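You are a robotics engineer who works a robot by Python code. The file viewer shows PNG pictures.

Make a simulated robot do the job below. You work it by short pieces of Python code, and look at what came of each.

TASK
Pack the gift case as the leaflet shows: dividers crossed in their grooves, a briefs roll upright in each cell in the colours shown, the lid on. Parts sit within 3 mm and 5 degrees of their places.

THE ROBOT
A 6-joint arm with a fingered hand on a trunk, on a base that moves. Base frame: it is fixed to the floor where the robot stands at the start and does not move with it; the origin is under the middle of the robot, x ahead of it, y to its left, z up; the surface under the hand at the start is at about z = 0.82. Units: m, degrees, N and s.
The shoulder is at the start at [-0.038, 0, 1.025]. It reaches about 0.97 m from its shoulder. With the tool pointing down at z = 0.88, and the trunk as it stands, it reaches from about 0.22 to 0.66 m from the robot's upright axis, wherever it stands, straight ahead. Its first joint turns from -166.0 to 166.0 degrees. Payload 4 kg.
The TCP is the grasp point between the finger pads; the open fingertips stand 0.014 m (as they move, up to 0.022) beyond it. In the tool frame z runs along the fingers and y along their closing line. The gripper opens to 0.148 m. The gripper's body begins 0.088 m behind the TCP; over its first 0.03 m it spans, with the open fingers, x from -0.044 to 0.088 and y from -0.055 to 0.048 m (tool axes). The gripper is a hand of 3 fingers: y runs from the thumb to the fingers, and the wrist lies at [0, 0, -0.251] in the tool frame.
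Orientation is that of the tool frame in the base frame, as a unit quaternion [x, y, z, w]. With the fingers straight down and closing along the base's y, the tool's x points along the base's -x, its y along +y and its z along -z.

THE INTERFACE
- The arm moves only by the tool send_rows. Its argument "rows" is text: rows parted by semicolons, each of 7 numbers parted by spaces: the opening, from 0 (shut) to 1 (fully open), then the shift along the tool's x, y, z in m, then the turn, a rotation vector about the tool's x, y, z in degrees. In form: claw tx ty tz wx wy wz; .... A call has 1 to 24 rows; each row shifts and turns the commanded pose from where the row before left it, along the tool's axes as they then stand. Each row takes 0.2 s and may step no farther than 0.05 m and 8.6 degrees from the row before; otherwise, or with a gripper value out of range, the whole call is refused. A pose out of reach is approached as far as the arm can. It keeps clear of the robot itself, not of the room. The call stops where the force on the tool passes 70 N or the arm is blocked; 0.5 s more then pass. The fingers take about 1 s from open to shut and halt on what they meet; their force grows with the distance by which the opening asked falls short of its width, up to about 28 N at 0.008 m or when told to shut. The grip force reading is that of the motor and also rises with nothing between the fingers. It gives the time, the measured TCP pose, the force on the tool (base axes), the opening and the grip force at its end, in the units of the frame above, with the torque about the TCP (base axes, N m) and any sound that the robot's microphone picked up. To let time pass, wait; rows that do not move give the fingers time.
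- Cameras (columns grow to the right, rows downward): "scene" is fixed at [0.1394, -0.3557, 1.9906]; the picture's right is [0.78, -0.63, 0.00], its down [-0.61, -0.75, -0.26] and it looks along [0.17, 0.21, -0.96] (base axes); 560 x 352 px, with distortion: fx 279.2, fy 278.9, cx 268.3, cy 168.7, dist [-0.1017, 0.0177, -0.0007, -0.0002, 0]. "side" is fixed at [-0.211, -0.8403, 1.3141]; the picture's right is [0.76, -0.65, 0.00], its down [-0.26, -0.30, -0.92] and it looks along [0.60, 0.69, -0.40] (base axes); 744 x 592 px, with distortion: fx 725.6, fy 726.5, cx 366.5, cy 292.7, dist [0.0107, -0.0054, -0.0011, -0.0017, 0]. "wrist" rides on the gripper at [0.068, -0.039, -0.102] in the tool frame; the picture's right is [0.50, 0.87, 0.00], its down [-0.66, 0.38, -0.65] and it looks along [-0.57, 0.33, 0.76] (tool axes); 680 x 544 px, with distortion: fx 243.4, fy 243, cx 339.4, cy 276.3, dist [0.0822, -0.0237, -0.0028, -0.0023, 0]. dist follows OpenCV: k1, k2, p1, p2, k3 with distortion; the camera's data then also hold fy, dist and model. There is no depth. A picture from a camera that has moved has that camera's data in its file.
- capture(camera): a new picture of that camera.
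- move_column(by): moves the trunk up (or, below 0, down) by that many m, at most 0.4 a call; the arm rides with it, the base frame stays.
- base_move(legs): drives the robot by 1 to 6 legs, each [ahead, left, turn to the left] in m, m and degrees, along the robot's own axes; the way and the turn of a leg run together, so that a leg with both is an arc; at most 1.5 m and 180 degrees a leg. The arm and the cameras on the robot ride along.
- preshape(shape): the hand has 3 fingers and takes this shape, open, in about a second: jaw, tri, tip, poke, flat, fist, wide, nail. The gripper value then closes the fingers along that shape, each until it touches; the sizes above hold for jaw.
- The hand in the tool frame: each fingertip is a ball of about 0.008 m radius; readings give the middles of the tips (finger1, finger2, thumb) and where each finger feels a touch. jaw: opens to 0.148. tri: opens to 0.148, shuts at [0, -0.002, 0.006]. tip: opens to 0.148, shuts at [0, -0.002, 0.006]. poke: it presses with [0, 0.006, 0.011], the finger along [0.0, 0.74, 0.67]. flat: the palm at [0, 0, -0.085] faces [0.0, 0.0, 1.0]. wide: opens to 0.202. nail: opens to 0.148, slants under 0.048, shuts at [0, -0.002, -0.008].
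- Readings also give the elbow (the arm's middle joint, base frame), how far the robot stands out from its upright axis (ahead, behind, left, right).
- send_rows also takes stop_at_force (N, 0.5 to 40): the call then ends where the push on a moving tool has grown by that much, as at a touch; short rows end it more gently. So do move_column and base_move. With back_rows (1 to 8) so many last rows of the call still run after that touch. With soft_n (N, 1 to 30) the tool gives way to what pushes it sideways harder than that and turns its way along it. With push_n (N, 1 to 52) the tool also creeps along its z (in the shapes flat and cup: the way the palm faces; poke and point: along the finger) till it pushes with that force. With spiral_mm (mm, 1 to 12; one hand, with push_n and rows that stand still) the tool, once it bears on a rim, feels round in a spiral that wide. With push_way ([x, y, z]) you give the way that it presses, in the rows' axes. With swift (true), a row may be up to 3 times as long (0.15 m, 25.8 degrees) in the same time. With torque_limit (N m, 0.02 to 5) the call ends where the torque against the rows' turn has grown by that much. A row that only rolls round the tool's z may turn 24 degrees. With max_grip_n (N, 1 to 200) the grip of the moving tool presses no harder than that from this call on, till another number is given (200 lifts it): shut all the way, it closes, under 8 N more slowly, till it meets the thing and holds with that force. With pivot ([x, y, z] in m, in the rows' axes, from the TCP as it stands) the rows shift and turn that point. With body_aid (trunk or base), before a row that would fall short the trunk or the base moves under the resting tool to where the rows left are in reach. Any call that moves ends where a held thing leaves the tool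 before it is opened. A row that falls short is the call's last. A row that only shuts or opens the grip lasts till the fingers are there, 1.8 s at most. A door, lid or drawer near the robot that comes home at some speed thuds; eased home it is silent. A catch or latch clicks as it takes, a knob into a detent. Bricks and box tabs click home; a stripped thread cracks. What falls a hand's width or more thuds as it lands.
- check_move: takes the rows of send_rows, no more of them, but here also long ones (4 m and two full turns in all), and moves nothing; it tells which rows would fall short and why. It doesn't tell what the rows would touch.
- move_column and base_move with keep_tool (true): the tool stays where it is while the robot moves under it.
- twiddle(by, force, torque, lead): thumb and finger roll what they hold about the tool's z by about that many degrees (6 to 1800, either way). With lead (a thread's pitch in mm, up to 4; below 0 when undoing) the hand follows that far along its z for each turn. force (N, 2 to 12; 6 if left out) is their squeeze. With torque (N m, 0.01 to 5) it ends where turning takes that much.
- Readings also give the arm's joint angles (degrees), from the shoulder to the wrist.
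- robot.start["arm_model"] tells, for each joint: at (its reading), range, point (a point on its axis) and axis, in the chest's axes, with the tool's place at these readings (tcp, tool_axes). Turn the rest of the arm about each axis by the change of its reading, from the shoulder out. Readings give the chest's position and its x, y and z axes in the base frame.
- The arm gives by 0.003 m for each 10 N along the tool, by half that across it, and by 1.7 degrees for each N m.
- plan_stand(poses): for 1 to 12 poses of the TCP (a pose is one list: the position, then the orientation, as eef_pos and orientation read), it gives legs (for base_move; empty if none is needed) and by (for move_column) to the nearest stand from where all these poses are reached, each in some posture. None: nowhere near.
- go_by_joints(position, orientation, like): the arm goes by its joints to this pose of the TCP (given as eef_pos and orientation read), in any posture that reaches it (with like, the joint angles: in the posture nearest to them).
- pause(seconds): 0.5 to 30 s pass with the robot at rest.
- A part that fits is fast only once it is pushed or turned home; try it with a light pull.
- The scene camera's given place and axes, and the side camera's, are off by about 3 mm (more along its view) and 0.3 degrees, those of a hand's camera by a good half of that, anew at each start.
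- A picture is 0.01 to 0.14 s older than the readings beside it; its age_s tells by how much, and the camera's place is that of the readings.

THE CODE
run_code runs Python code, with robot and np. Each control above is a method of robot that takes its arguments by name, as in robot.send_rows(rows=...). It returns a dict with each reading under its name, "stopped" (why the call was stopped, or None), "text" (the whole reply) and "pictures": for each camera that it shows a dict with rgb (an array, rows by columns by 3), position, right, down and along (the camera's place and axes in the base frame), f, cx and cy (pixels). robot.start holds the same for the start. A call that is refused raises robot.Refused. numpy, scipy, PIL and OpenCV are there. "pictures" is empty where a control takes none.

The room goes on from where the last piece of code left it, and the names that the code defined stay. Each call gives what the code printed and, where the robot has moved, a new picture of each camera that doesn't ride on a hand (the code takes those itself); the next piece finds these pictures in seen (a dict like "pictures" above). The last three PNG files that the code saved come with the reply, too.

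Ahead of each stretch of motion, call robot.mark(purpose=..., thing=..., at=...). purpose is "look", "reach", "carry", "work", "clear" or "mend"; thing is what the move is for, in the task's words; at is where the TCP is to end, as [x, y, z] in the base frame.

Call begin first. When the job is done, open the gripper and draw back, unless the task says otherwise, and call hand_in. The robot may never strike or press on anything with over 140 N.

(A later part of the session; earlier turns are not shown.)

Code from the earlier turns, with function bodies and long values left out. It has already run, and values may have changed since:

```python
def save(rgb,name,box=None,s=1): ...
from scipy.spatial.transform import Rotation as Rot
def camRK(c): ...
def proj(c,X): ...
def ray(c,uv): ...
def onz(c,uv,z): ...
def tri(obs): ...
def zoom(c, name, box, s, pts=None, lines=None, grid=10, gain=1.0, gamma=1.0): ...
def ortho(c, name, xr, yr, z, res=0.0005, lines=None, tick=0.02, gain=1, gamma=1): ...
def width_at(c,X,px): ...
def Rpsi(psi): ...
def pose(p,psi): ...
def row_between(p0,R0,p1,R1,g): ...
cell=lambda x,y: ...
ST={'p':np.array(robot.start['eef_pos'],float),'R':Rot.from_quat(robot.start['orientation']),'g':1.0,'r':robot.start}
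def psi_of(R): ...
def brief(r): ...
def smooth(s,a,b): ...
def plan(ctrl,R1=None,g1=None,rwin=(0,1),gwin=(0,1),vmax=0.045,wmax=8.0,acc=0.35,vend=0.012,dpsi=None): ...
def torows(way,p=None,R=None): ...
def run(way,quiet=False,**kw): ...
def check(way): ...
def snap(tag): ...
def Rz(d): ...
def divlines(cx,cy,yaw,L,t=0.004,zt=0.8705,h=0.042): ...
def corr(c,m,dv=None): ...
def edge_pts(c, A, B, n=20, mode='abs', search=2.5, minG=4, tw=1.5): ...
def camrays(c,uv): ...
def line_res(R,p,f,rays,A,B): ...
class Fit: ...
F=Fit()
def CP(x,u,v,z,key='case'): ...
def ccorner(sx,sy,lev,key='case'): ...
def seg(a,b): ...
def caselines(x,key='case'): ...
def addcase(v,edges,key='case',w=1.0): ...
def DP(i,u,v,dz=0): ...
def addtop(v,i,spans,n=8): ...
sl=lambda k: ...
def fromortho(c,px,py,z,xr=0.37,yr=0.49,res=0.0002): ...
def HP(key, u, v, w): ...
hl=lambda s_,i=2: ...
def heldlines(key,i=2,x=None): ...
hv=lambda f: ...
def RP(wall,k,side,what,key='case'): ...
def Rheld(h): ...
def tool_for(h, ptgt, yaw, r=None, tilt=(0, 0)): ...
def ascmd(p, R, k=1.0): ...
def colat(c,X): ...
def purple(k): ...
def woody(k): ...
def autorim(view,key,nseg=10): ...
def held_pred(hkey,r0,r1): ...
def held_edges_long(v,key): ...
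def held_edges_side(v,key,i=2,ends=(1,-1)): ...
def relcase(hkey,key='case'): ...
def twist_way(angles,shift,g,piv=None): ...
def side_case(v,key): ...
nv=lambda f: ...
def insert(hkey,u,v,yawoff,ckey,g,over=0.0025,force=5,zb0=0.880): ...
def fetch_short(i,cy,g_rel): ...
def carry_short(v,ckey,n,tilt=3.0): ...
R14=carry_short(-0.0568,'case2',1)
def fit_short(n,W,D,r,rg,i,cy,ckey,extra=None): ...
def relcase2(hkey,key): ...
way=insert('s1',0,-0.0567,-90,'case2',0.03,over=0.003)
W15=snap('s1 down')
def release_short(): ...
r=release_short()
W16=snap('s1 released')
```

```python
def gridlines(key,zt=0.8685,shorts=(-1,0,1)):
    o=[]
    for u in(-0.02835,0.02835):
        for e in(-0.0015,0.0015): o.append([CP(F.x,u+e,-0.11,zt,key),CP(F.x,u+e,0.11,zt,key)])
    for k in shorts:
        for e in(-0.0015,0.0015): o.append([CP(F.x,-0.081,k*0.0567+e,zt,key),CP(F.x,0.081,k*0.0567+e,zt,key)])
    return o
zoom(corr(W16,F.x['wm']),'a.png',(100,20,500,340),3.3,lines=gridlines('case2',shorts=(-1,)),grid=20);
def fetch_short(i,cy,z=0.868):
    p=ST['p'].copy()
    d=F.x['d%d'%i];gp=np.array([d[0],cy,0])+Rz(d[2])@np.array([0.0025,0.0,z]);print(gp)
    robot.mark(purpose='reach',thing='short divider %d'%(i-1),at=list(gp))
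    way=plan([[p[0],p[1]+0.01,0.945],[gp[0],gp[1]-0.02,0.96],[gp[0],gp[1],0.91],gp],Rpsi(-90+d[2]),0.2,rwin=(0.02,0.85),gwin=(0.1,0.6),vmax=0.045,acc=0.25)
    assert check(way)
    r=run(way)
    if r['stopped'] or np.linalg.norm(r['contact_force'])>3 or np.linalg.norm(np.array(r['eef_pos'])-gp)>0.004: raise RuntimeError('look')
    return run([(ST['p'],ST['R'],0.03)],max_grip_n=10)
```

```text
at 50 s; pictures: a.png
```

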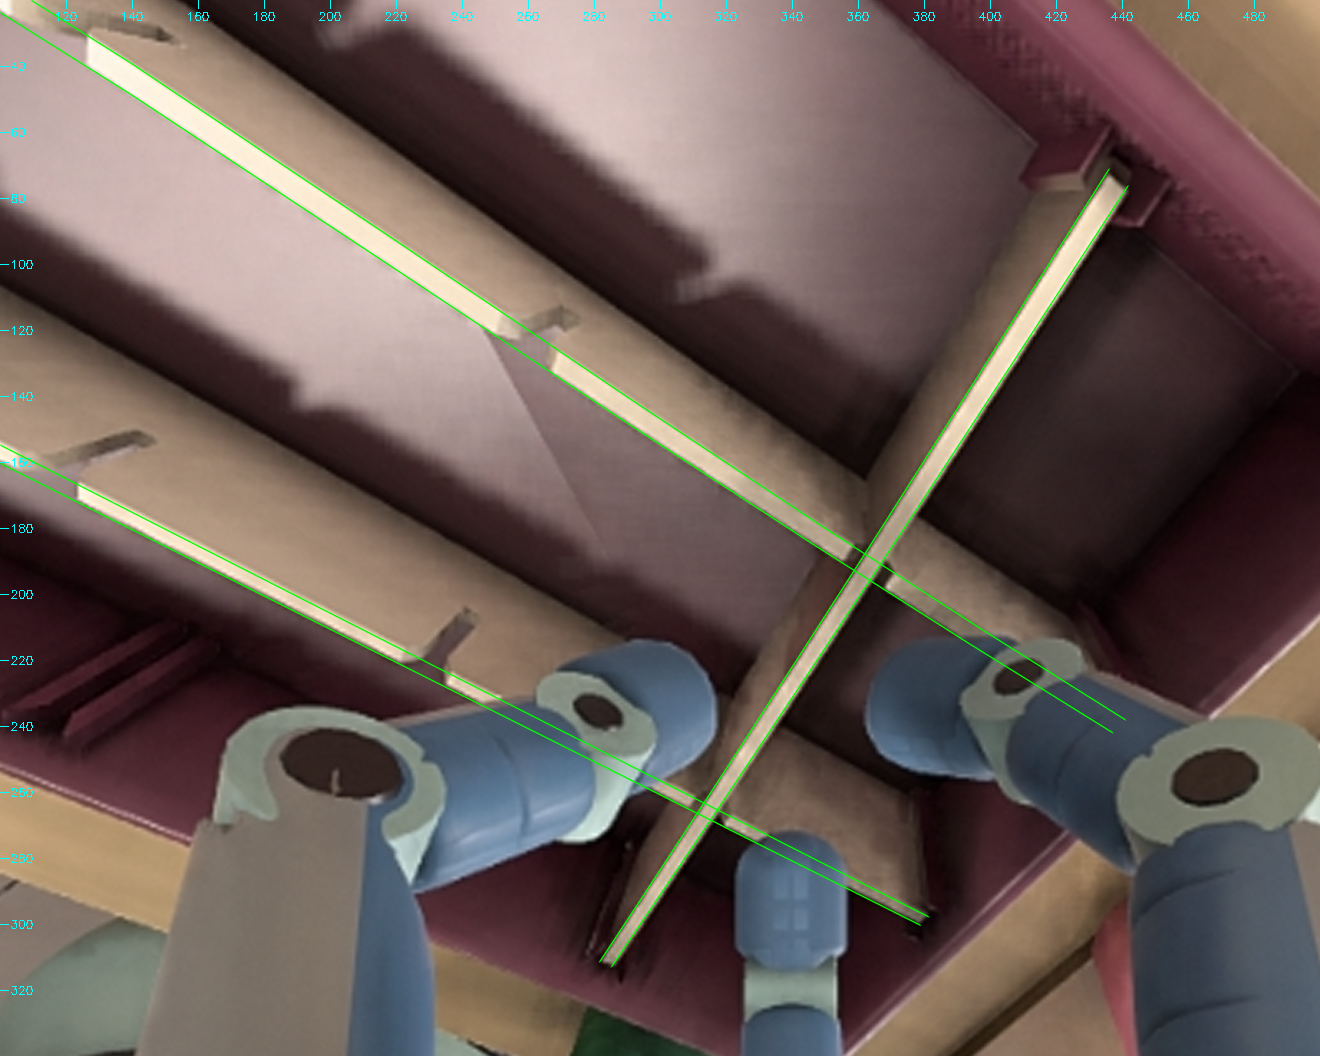

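```python
R17=fetch_short(3,0.3500)
assert 0.004<R17['width']<0.011 and R17['finger_force']>4
def carry_short(v,ckey,n,tilt=4.0):
    tg=CP(F.x,0.0,v-0.002,0.924,ckey)
    robot.mark(purpose='carry',thing='short divider %d'%n,at=[tg[0],tg[1],0.87])
    p=ST['p'];R=Rpsi(-179.5+F.x[ckey][2])*Rot.from_euler('x',tilt,degrees=True)
    way=plan([[p[0],p[1],0.90],[p[0],p[1],0.955],[tg[0],tg[1]+0.01,0.96],tg],R,0.03,rwin=(0.17,0.95),vmax=0.04,acc=0.2)
    assert check(way)
    return run(way)
R18=carry_short(0.0,'case2',2)
W18=snap('s2 over case');D18=robot.capture(camera='side')['pictures']['side']
fit_short(2,W18,D18,R18,R17,3,0.3500,'case2')
```

```text
[0.2976 0.35   0.868 ]
18 rows: every row is in reach
t 53.6 pos [0.2965, 0.3493, 0.8669] psi -88.87 tilt [0.16 0.  ] F [0.3, -0.7, -0.5] T [-0.01, 0.01, -0.03] w 0.0289 ff 0.0 stop None
   cmd [0.2976 0.35   0.868 ] tips [[0.0205, 0.0111, 0.0055], [-0.0205, 0.011, 0.0058], [0.0003, -0.0226, 0.0062]] q [-48.3, 21.1, 0.0, 106.4, -11.3, 45.6, 54.6]
    joints allow a turn about the tool's z of [110.0, -220.0]
t 54.9 pos [0.2963, 0.3494, 0.8671] psi -88.87 tilt [0.16 0.  ] F [0.7, 0.5, -0.5] T [0.01, 0.01, 0.0] w 0.0083 ff 10.2 stop None
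   cmd [0.2976 0.35   0.868 ] tips [[0.0069, 0.0056, 0.0035], [-0.0064, 0.0037, 0.0035], [-0.0005, -0.0101, 0.0051]] q [-48.3, 21.1, 0.0, 106.5, -11.3, 45.6, 54.6]
    mean force [-0.16, 0.19, 0.06]
    touch [[0.0045, 0.0016, 0.0043], [-0.0027, 0.0006, 0.0041], [-0.0002, -0.0056, 0.0049]]
    joints allow a turn about the tool's z of [110.0, -220.0]
19 rows: every row is in reach
t 59.1 pos [0.3314, 0.0132, 0.9244] psi -178.74 tilt [-0.04  4.01] F [-0.7, -0.4, 0.0] T [0.0, 0.0, -0.02] w 0.0083 ff 9.8 stop None
   cmd [0.3341 0.0135 0.924 ] tips [[0.0062, 0.0044, 0.0034], [-0.0064, 0.0037, 0.0035], [-0.0005, -0.0101, 0.0051]] q [0.8, -1.8, 0.0, 125.3, 5.8, 45.8, 84.0]
    touch [[0.003, 0.0004, 0.0034], [-0.0024, 0.0014, 0.0037], [0.0008, -0.004, 0.0048]]
    joints allow a turn about the tool's z of [80.0, -250.0]
18
pred [  0.332    0.0142   0.9272   0.       0.     -89.0008]
v_Ws2 [ 0.0001 -0.0007  0.0002  0.0016  0.0002 -0.0006] +- [0.0002 0.0002 0.0001 0.0007 0.0007 0.0007]
s2 [  0.3314   0.0134   0.9288   0.5502  -0.197  -88.4985] +- [0.0003 0.0002 0.0002 0.2114 0.5848 0.1969]
case2 [0.3341 0.0156 0.7177] +- [0.0001 0.0001 0.0572]
Ws2 rim 4 -0.15 0.07 | Ws2 rim 4 -0.13 0.04 | Ws2 rim 4 -0.13 0.08 | Ws2 rim 4 -0.01 0.06 | Ws2 rim 4 -0.01 0.07 | Ws2 rim 4 0.02 0.05 | Ws2 rim 4 0.07 0.07 | Ws2 rim 4 -0.15 0.07 | Ws2 rim 4 0.02 0.02 | Ws2 rim 4 0.10 0.03 | Ws2 rim 4 0.03 0.03 | Ws2 rim 4 0.06 0.05 | Ws2 rim 4 -0.14 0.04 | Ws2 rim 4 0.01 0.02 | Ws2 rim 4 -0.05 0.06 | Ws2 rim 4 -0.12 0.05 | Ws2 rim 3 0.24 0.07 | Ws2 rim 4 -0.40 0.19 | Ws2 htop 0  | Ws2 htop 1 1.54 0.00 | Ws2 htop 10 -0.01 0.09 | Ws2 htop 1 -0.19 0.00 | Ws2 hbot 2 0.04 0.41 | Ws2 hbot 0  | Ws2 hendw 1 -1.49 0.00 | Ds2 hbot 20 -0.02 0.18 | Ds2 hend 8 -0.22 0.14 | Ds2 hend 8 0.14 0.11 | Ds2 htop 6 0.05 0.15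 | 
top [array([-0.0827, -0.0033,  0.9281]), array([-0.0027, -0.0022,  0.9288]), array([ 0.0773, -0.0011,  0.9296])]
bottom [array([-0.0823, -0.0034,  0.8843]), array([-0.0023, -0.0023,  0.8851]), array([ 0.0777, -0.0012,  0.8859])]
at 59 s; pictures: scene, side, a.png, b.png
```

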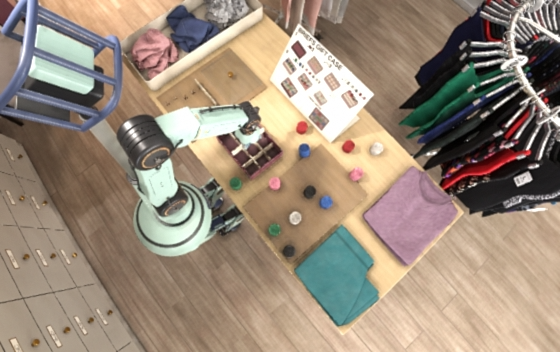

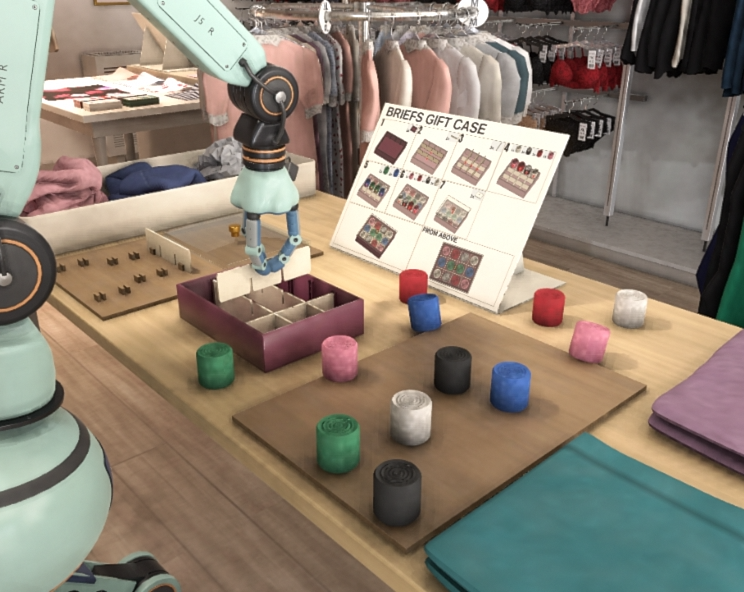

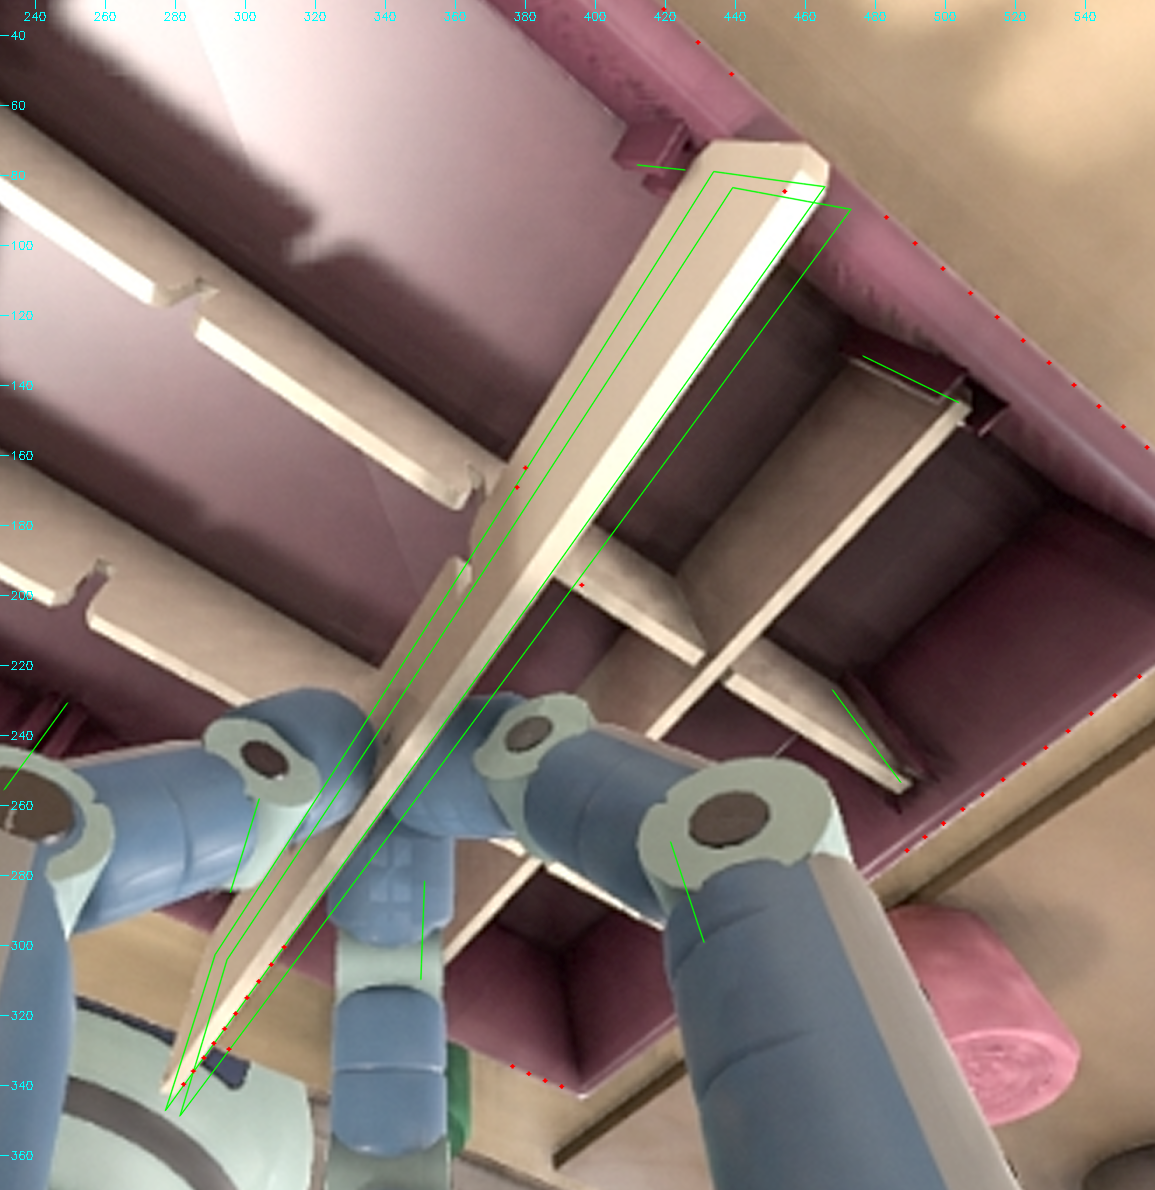

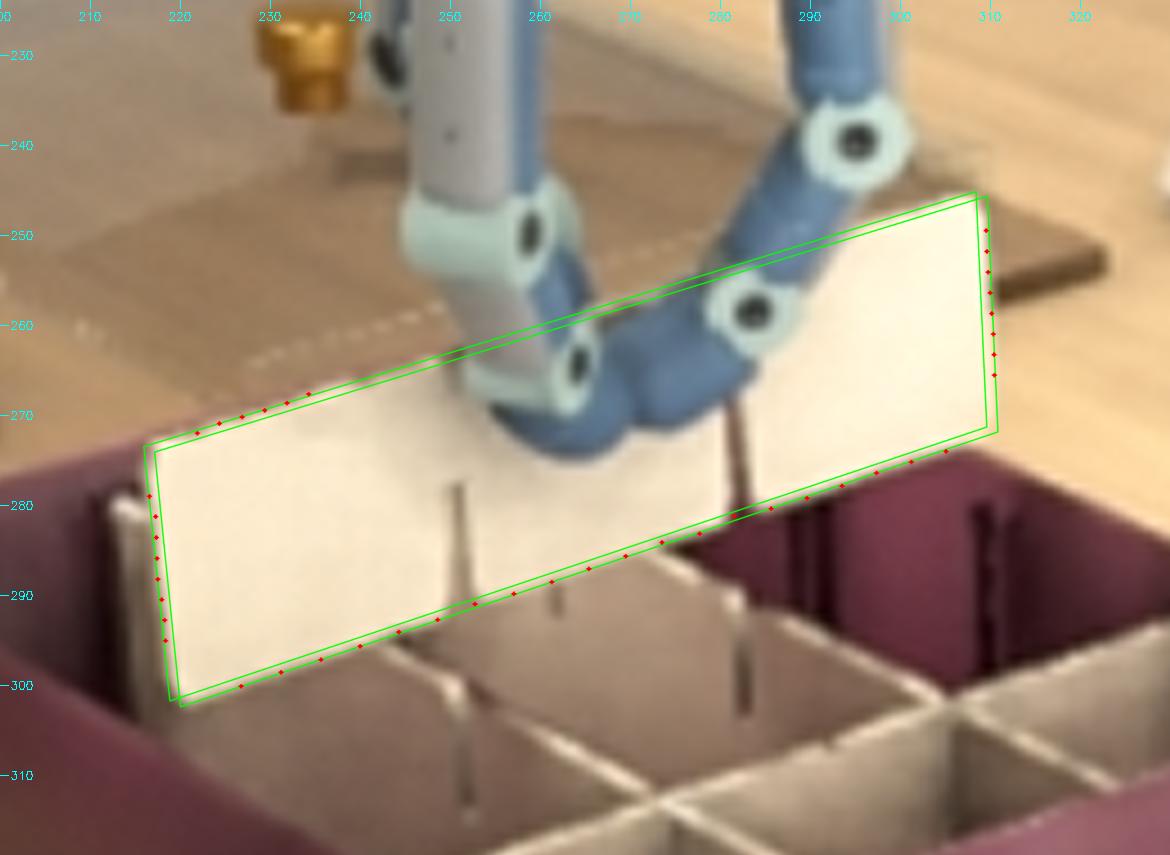

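```python
def refit_short(n,init,ckey,searches=(6,3,2)):
    v,dv,key='Ws%d'%n,'Ds%d'%n,'s%d'%n
    F.x[key]=np.array(init,float);F.x0[key]=np.array(init,float)
    Q=Rz(init[5])
    for f in F.feats:
        if f['view']==v and f['tag']=='htop' and isinstance(f['mode'],str): f['mode']=tuple(Q@[1.,0,0])
    nv=lambda f:f['view'] in(v,dv)
    for it,s_ in enumerate(searches):
        F.measure(s_,only=nv)
        F.solve(['v_'+v,key,ckey],only=lambda f:nv(f) or (f['view'] in('W11','Ws1') and f['tag'][0]!='h'),show=it==len(searches)-1)
    F.report(lambda f:nv(f) and f['tag'][0]=='h');relcase2(key,ckey)
    F.show(v,'a.png',(230,30,560,370),3.5,lines=heldlines(key,3)+caselines(F.x,ckey)[3:],gamma=0.8,grid=20)
refit_short(2,held_pred('s1',R14,R18)+[0,0.001,-0.002,0,0,0],'case2')
```

```text
v_Ws2 [ 0.0001 -0.0007  0.0002  0.0015  0.0002 -0.0006] +- [0.0001 0.0002 0.0001 0.0007 0.0007 0.0007]
s2 [  0.3331   0.016    0.9275   0.5541   0.0712 -88.6632] +- [0.0002 0.0001 0.0002 0.1826 0.1354 0.0707]
case2 [0.3341 0.0156 0.7427] +- [0.0001 0.0001 0.0444]
Ws2 htop 10 -0.05 0.07 | Ws2 htop 10 0.05 0.06 | Ws2 htop 10 0.01 0.03 | Ws2 htop 10 -0.05 0.03 | Ws2 hbot 12 -0.01 0.04 | Ws2 hbot 4 -0.02 0.08 | Ws2 hendw 8 -0.01 0.02 | Ds2 hbot 20 0.03 0.17 | Ds2 hend 8 -0.13 0.14 | Ds2 hend 8 0.11 0.12 | Ds2 htop 6 -0.01 0.16 | 
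top [array([-0.0809, -0.0004,  0.9267]), array([-0.0009,  0.0004,  0.9275]), array([0.0791, 0.0012, 0.9283])]
bottom [array([-0.0805, -0.0004,  0.883 ]), array([-0.0005,  0.0004,  0.8838]), array([0.0795, 0.0013, 0.8845])]
at 59 s; pictures: a.png
```

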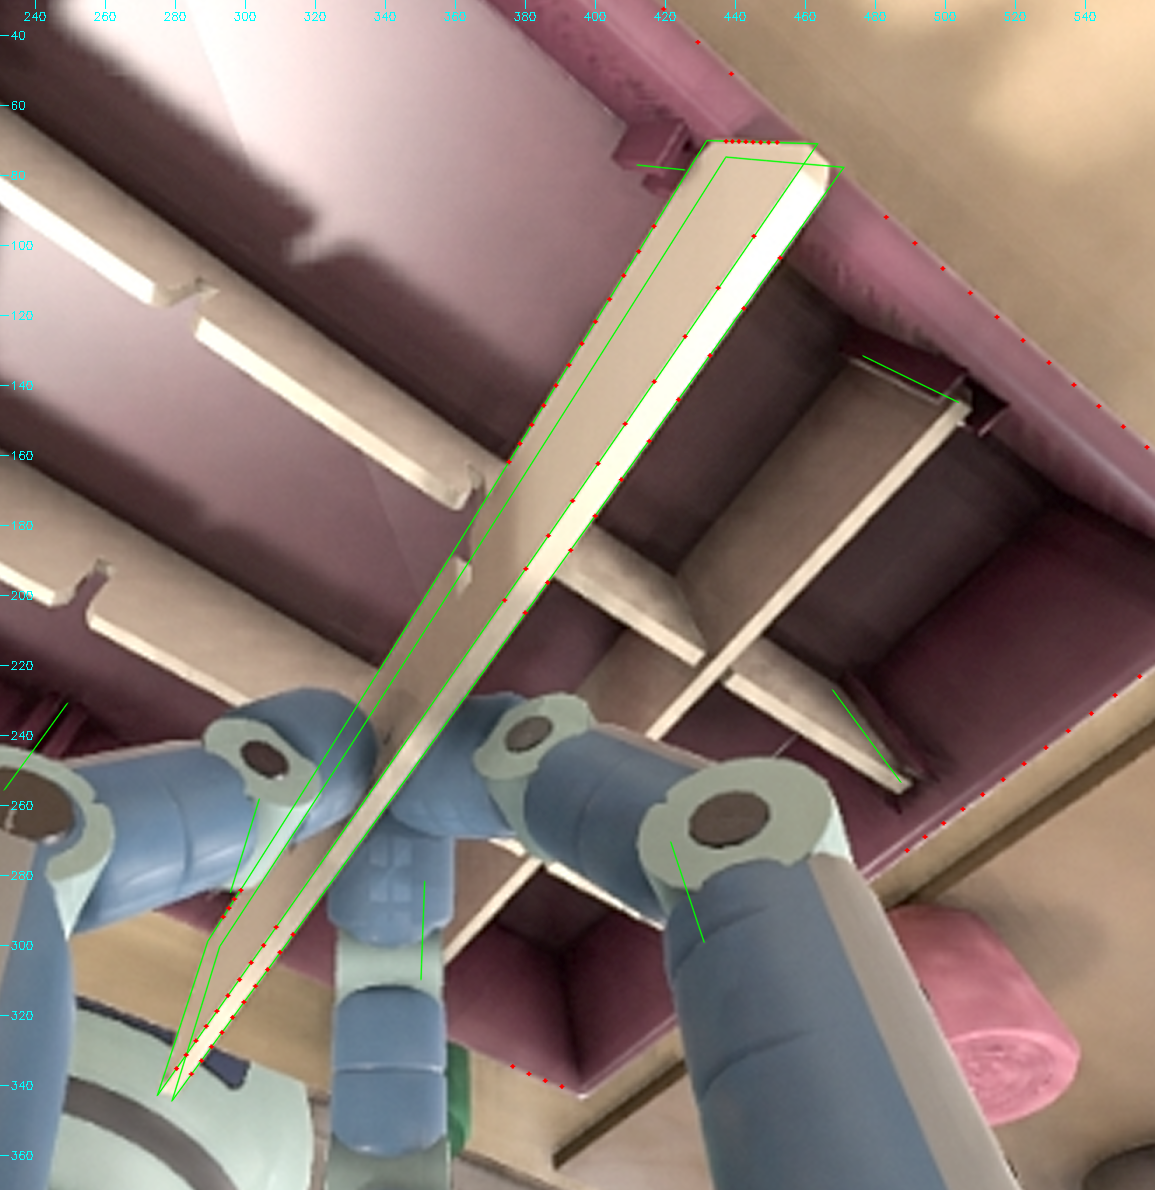

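```python
def insert_short(key,v,ckey):
    way=insert(key,0,v,-90,ckey,0.03)
    dz=ST['r']['eef_pos'][2]-ST['p'][2];zend=0.8712-dz
    way=[w for w in way if w[0][2]>zend+0.002];p=way[-1][0].copy();p[2]=zend
    way.append((p,way[-1][1],0.03))
    return run(way,stop_at_force=5)
r=insert_short('s2',0.0,'case2')
print('pred',held_pred('s2',R18,r))
W19=snap('s2 down');zoom(W19,'a.png',(0,0,680,544),2,grid=40);
```

```text
t 62.5 pos [0.3334, 0.0128, 0.8712] psi -179.30 tilt [-0.48  3.89] F [-1.2, -1.6, -0.5] T [-0.02, -0.01, -0.03] w 0.0087 ff 10.2 stop None
   cmd [0.335  0.0132 0.8708] tips [[0.0056, 0.0042, 0.0032], [-0.0063, 0.0049, 0.0037], [-0.0005, -0.0101, 0.0051]] q [0.6, 4.6, 0.0, 127.8, 6.5, 37.5, 83.6]
    touch [None, [-0.0032, 0.002, 0.0033], [0.0001, -0.004, 0.0039]]
    joints allow a turn about the tool's z of [90.0, -250.0]
pred [  0.3352   0.0156   0.8743   0.0749  -0.0396 -89.2197]
at 63 s; pictures: scene, side, a.png
```

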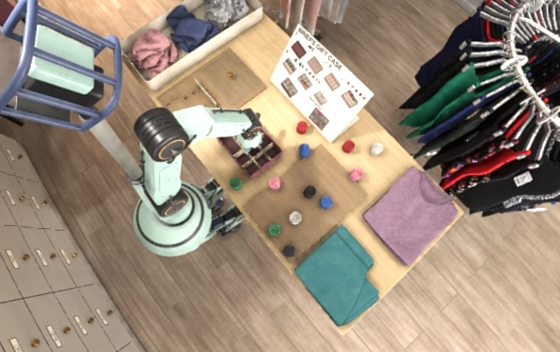

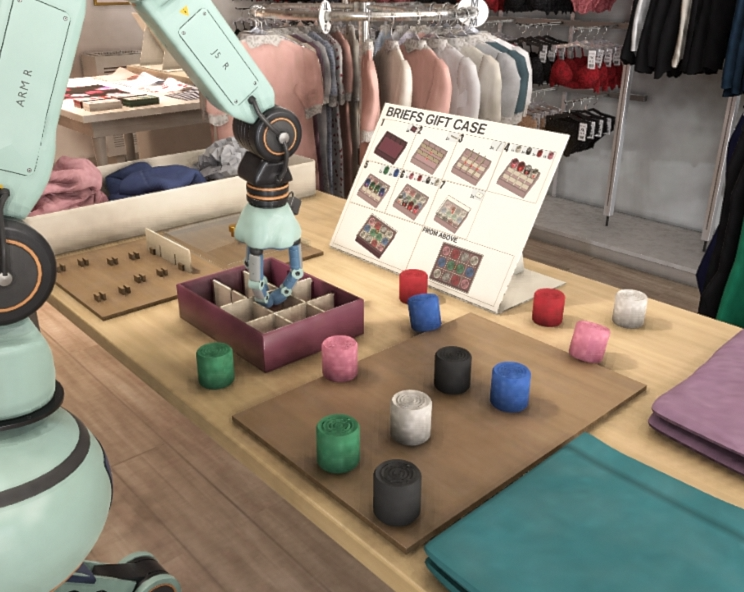

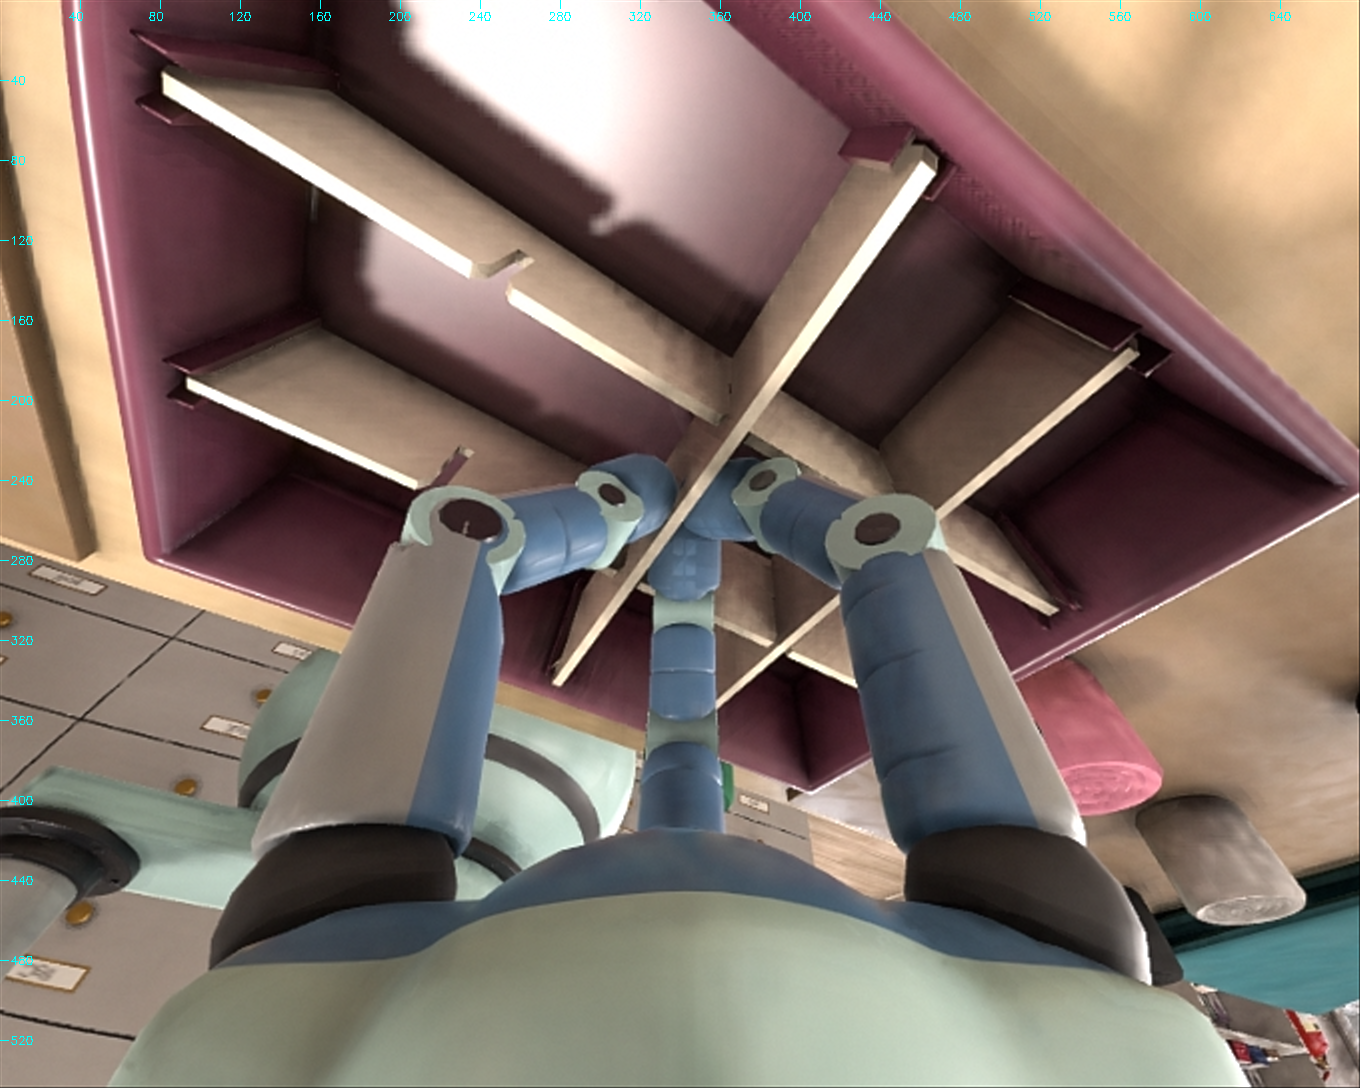

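```python
ST['p']=ST['p']+[-0.0012,-0.0004,0]
def rel_way():
    p=ST['p'].copy();R=ST['R'];o=R.apply([0,0.0015,0]);o[2]=0
    return [(p+o*0.5+[0,0,0.001],R,0.10),(p+o+[0,0,0.005],R,0.13),(p+o+[0,0,0.012],R,0.16),(p+o+[0,0,0.023],R,0.2)]
def plan_after(way,*a,**k):
    keep=dict(ST);ST['p'],ST['R'],ST['g']=way[-1]
    try: return way+plan(*a,**k)
    finally: ST.update(keep)
d=F.x['d4'];gp=np.array([d[0],0.3500,0])+Rz(d[2])@np.array([0.0025,0.0,0.8675]);p=ST['p'].copy()
way=plan_after(rel_way(),[[p[0],p[1]+0.01,0.945],[gp[0],gp[1]-0.02,0.96],[gp[0],gp[1],0.91],gp],Rpsi(-90+d[2]),0.2,rwin=(0.02,0.85),vmax=0.045,acc=0.3)
assert check(way)
robot.mark(purpose='reach',thing='short divider 3',at=list(gp))
r=run(way)
assert not r['stopped'] and np.linalg.norm(r['contact_force'])<3 and np.linalg.norm(np.array(r['eef_pos'])-gp)<0.004
R20=run([(ST['p'],ST['R'],0.03)],max_grip_n=10)
assert 0.004<R20['width']<0.011 and R20['finger_force']>4
R21=carry_short(0.0567,'case2',3)
W21=snap('s3 over case');D21=robot.capture(camera='side')['pictures']['side']
import io,contextlib
with contextlib.redirect_stdout(io.StringIO()): fit_short(3,W21,D21,R21,R20,4,0.3500,'case2')
F.x['case2']=np.array([0.3341,0.0156,0.74]);F.x['v_Ws3']*=0
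refit_short(3,held_pred('s2',R18,R21),'case2')
```

```text
21 rows: every row is in reach
t 67.1 pos [0.3391, 0.3503, 0.8671] psi -89.19 tilt [-0.08 -0.08] F [0.1, 0.6, 0.1] T [0.03, 0.0, 0.02] w 0.0288 ff 0.2 stop None
   cmd [0.3396 0.35   0.8675] tips [[0.0192, 0.0112, 0.0063], [-0.0189, 0.0109, 0.0058], [-0.0006, -0.0224, 0.0056]] q [-44.8, 24.4, 0.0, 99.6, -10.1, 48.7, 50.3]
    joints allow a turn about the tool's z of [120.0, -220.0]
t 68.3 pos [0.339, 0.3503, 0.8674] psi -89.19 tilt [-0.08 -0.08] F [0.7, 0.6, -0.1] T [0.04, 0.02, -0.04] w 0.008 ff 9.8 stop None
   cmd [0.3396 0.35   0.8675] tips [[0.0065, 0.0044, 0.0044], [-0.0062, 0.0054, 0.0038], [0.0003, -0.01, 0.0045]] q [-44.8, 24.4, 0.0, 99.7, -10.1, 48.7, 50.3]
    mean force [-0.07, 0.03, 0.0]
    touch [[0.0042, 0.0008, 0.0035], [-0.004, 0.0014, 0.0037], [-0.0002, -0.004, 0.0054]]
    joints allow a turn about the tool's z of [120.0, -220.0]
19 rows: every row is in reach
t 72.5 pos [0.3314, 0.0706, 0.9262] psi -178.52 tilt [0.18 3.9 ] F [-0.5, -0.8, -0.8] T [0.02, -0.01, 0.04] w 0.0077 ff 10.1 stop None
   cmd [0.3333 0.0703 0.924 ] tips [[0.0065, 0.0044, 0.0044], [-0.0062, 0.0054, 0.0038], [0.0003, -0.01, 0.0045]] q [-9.0, -1.3, 0.0, 124.6, 3.1, 45.4, 95.3]
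    touch [[0.0033, 0.0017, 0.0038], [-0.0025, 0.0008, 0.0037], [0.0003, -0.0036, 0.0045]]
    joints allow a turn about the tool's z of [70.0, -260.0]
v_Ws3 [ 0.0003 -0.0005 -0.      0.0006  0.0003 -0.0004] +- [0.0002 0.0001 0.0003 0.0007 0.0007 0.0007]
s3 [  0.3332   0.0736   0.9268  -0.3684   0.1407 -88.8665] +- [0.0002 0.0002 0.0002 0.1906 0.1389 0.0731]
case2 [0.3341 0.0156 0.7503] +- [0.0001 0.0001 0.0468]
Ws3 htop 10 0.03 0.08 | Ws3 htop 10 -0.05 0.06 | Ws3 htop 10 0.07 0.02 | Ws3 htop 10 -0.08 0.04 | Ws3 hbot 12 -0.00 0.04 | Ws3 hbot 5 -0.01 0.46 | Ws3 hendw 8 -0.01 0.03 | Ds3 hbot 20 0.03 0.21 | Ds3 hend 8 0.05 0.11 | Ds3 hend 8 -0.05 0.02 | Ds3 htop 6 -0.04 0.29 | 
top [array([-0.0801,  0.0575,  0.9273]), array([-0.0001,  0.058 ,  0.9268]), array([0.0799, 0.0586, 0.9263])]
bottom [array([-0.0804,  0.0576,  0.8836]), array([-0.0004,  0.0581,  0.8831]), array([0.0796, 0.0587, 0.8826])]
at 73 s; pictures: scene, side, b.png, a.png
```

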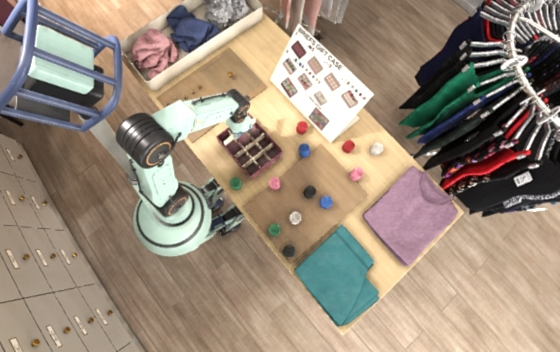

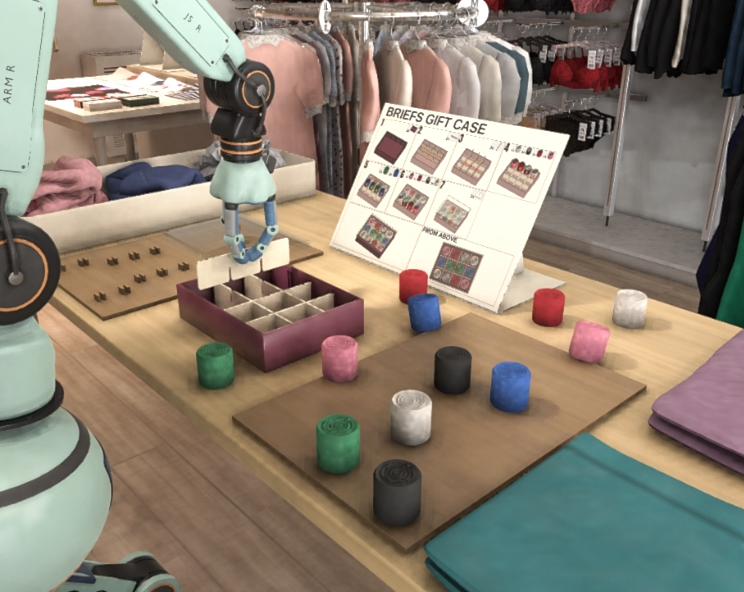

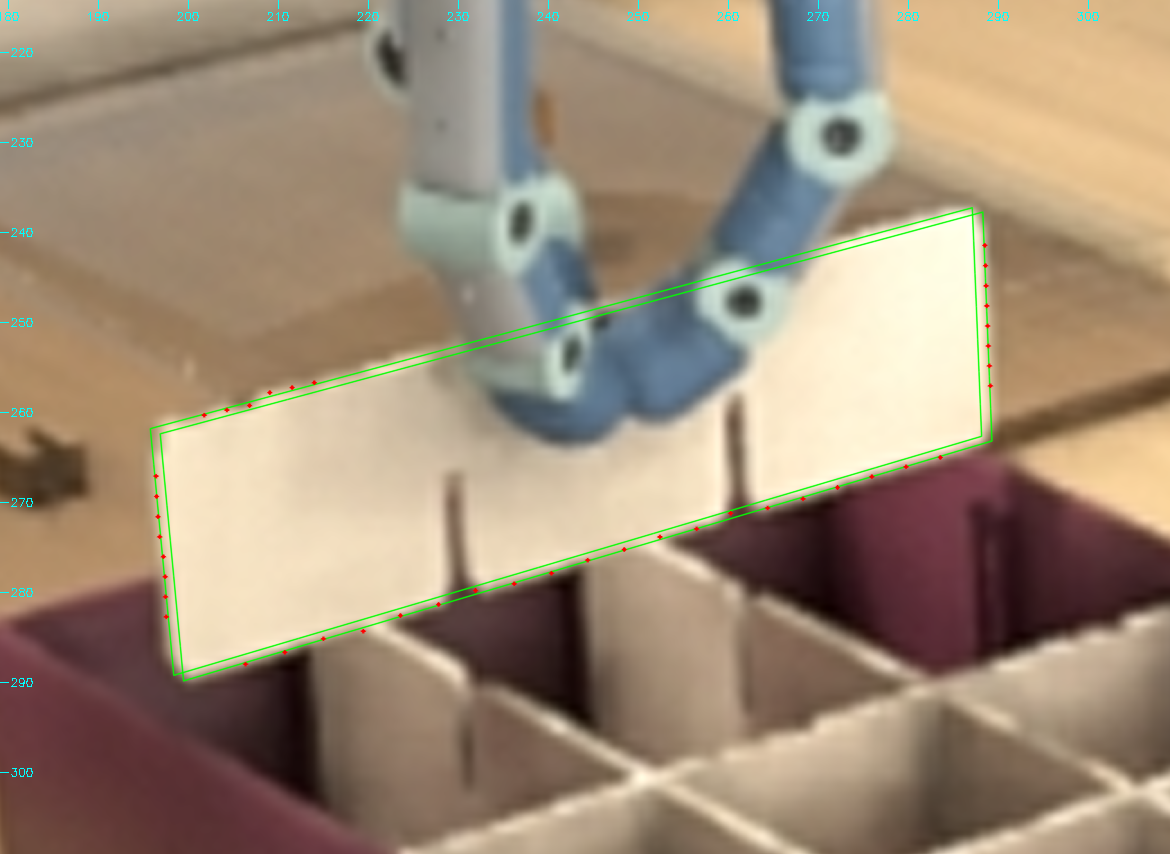

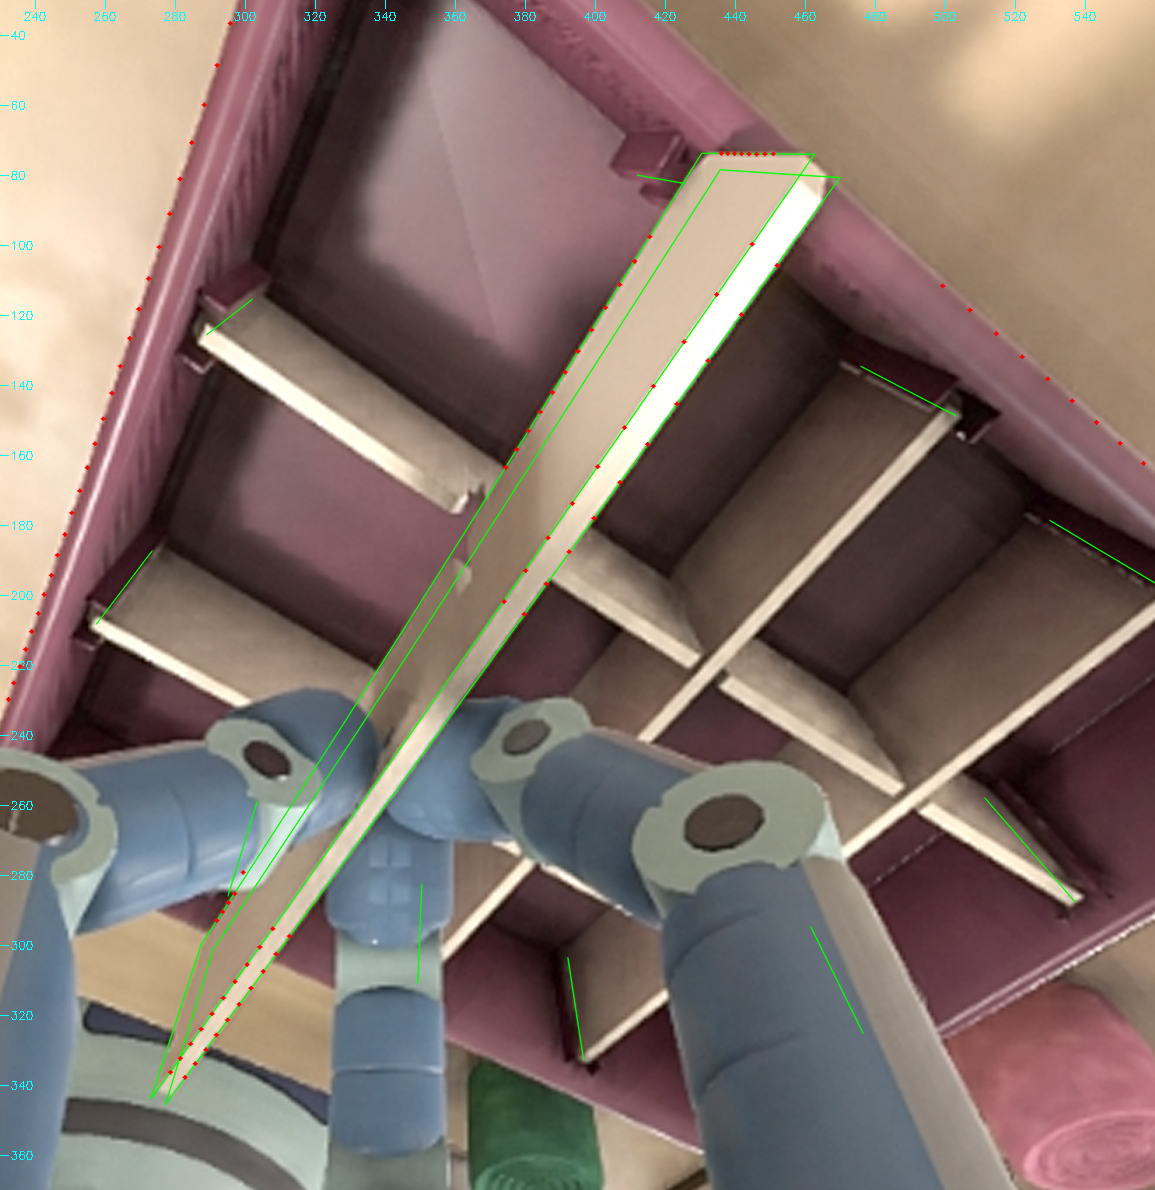

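```python
r=insert_short('s3',0.0567,'case2')
print('pred',held_pred('s3',R21,r))
W22=snap('s3 down');zoom(W22,'a.png',(0,0,680,544),2,grid=40);
```

```text
t 75.9 pos [0.3334, 0.0695, 0.8703] psi -179.20 tilt [0.09 3.9 ] F [-0.1, -0.3, -0.4] T [0.03, 0.02, -0.05] w 0.0077 ff 10.4 stop None
   cmd [0.3335 0.069  0.869 ] tips [[0.0065, 0.0044, 0.0044], [-0.0062, 0.0054, 0.0038], [0.0003, -0.01, 0.0045]] q [-8.6, 5.1, 0.0, 127.7, 3.8, 35.9, 94.4]
    touch [[0.0024, 0.0024, 0.0047], [-0.003, 0.0024, 0.004], [0.0002, -0.0045, 0.0053]]
    joints allow a turn about the tool's z of [70.0, -260.0]
pred [  0.3352   0.0725   0.8709  -0.5064   0.1425 -89.5495]
at 76 s; pictures: scene, side, a.png
```

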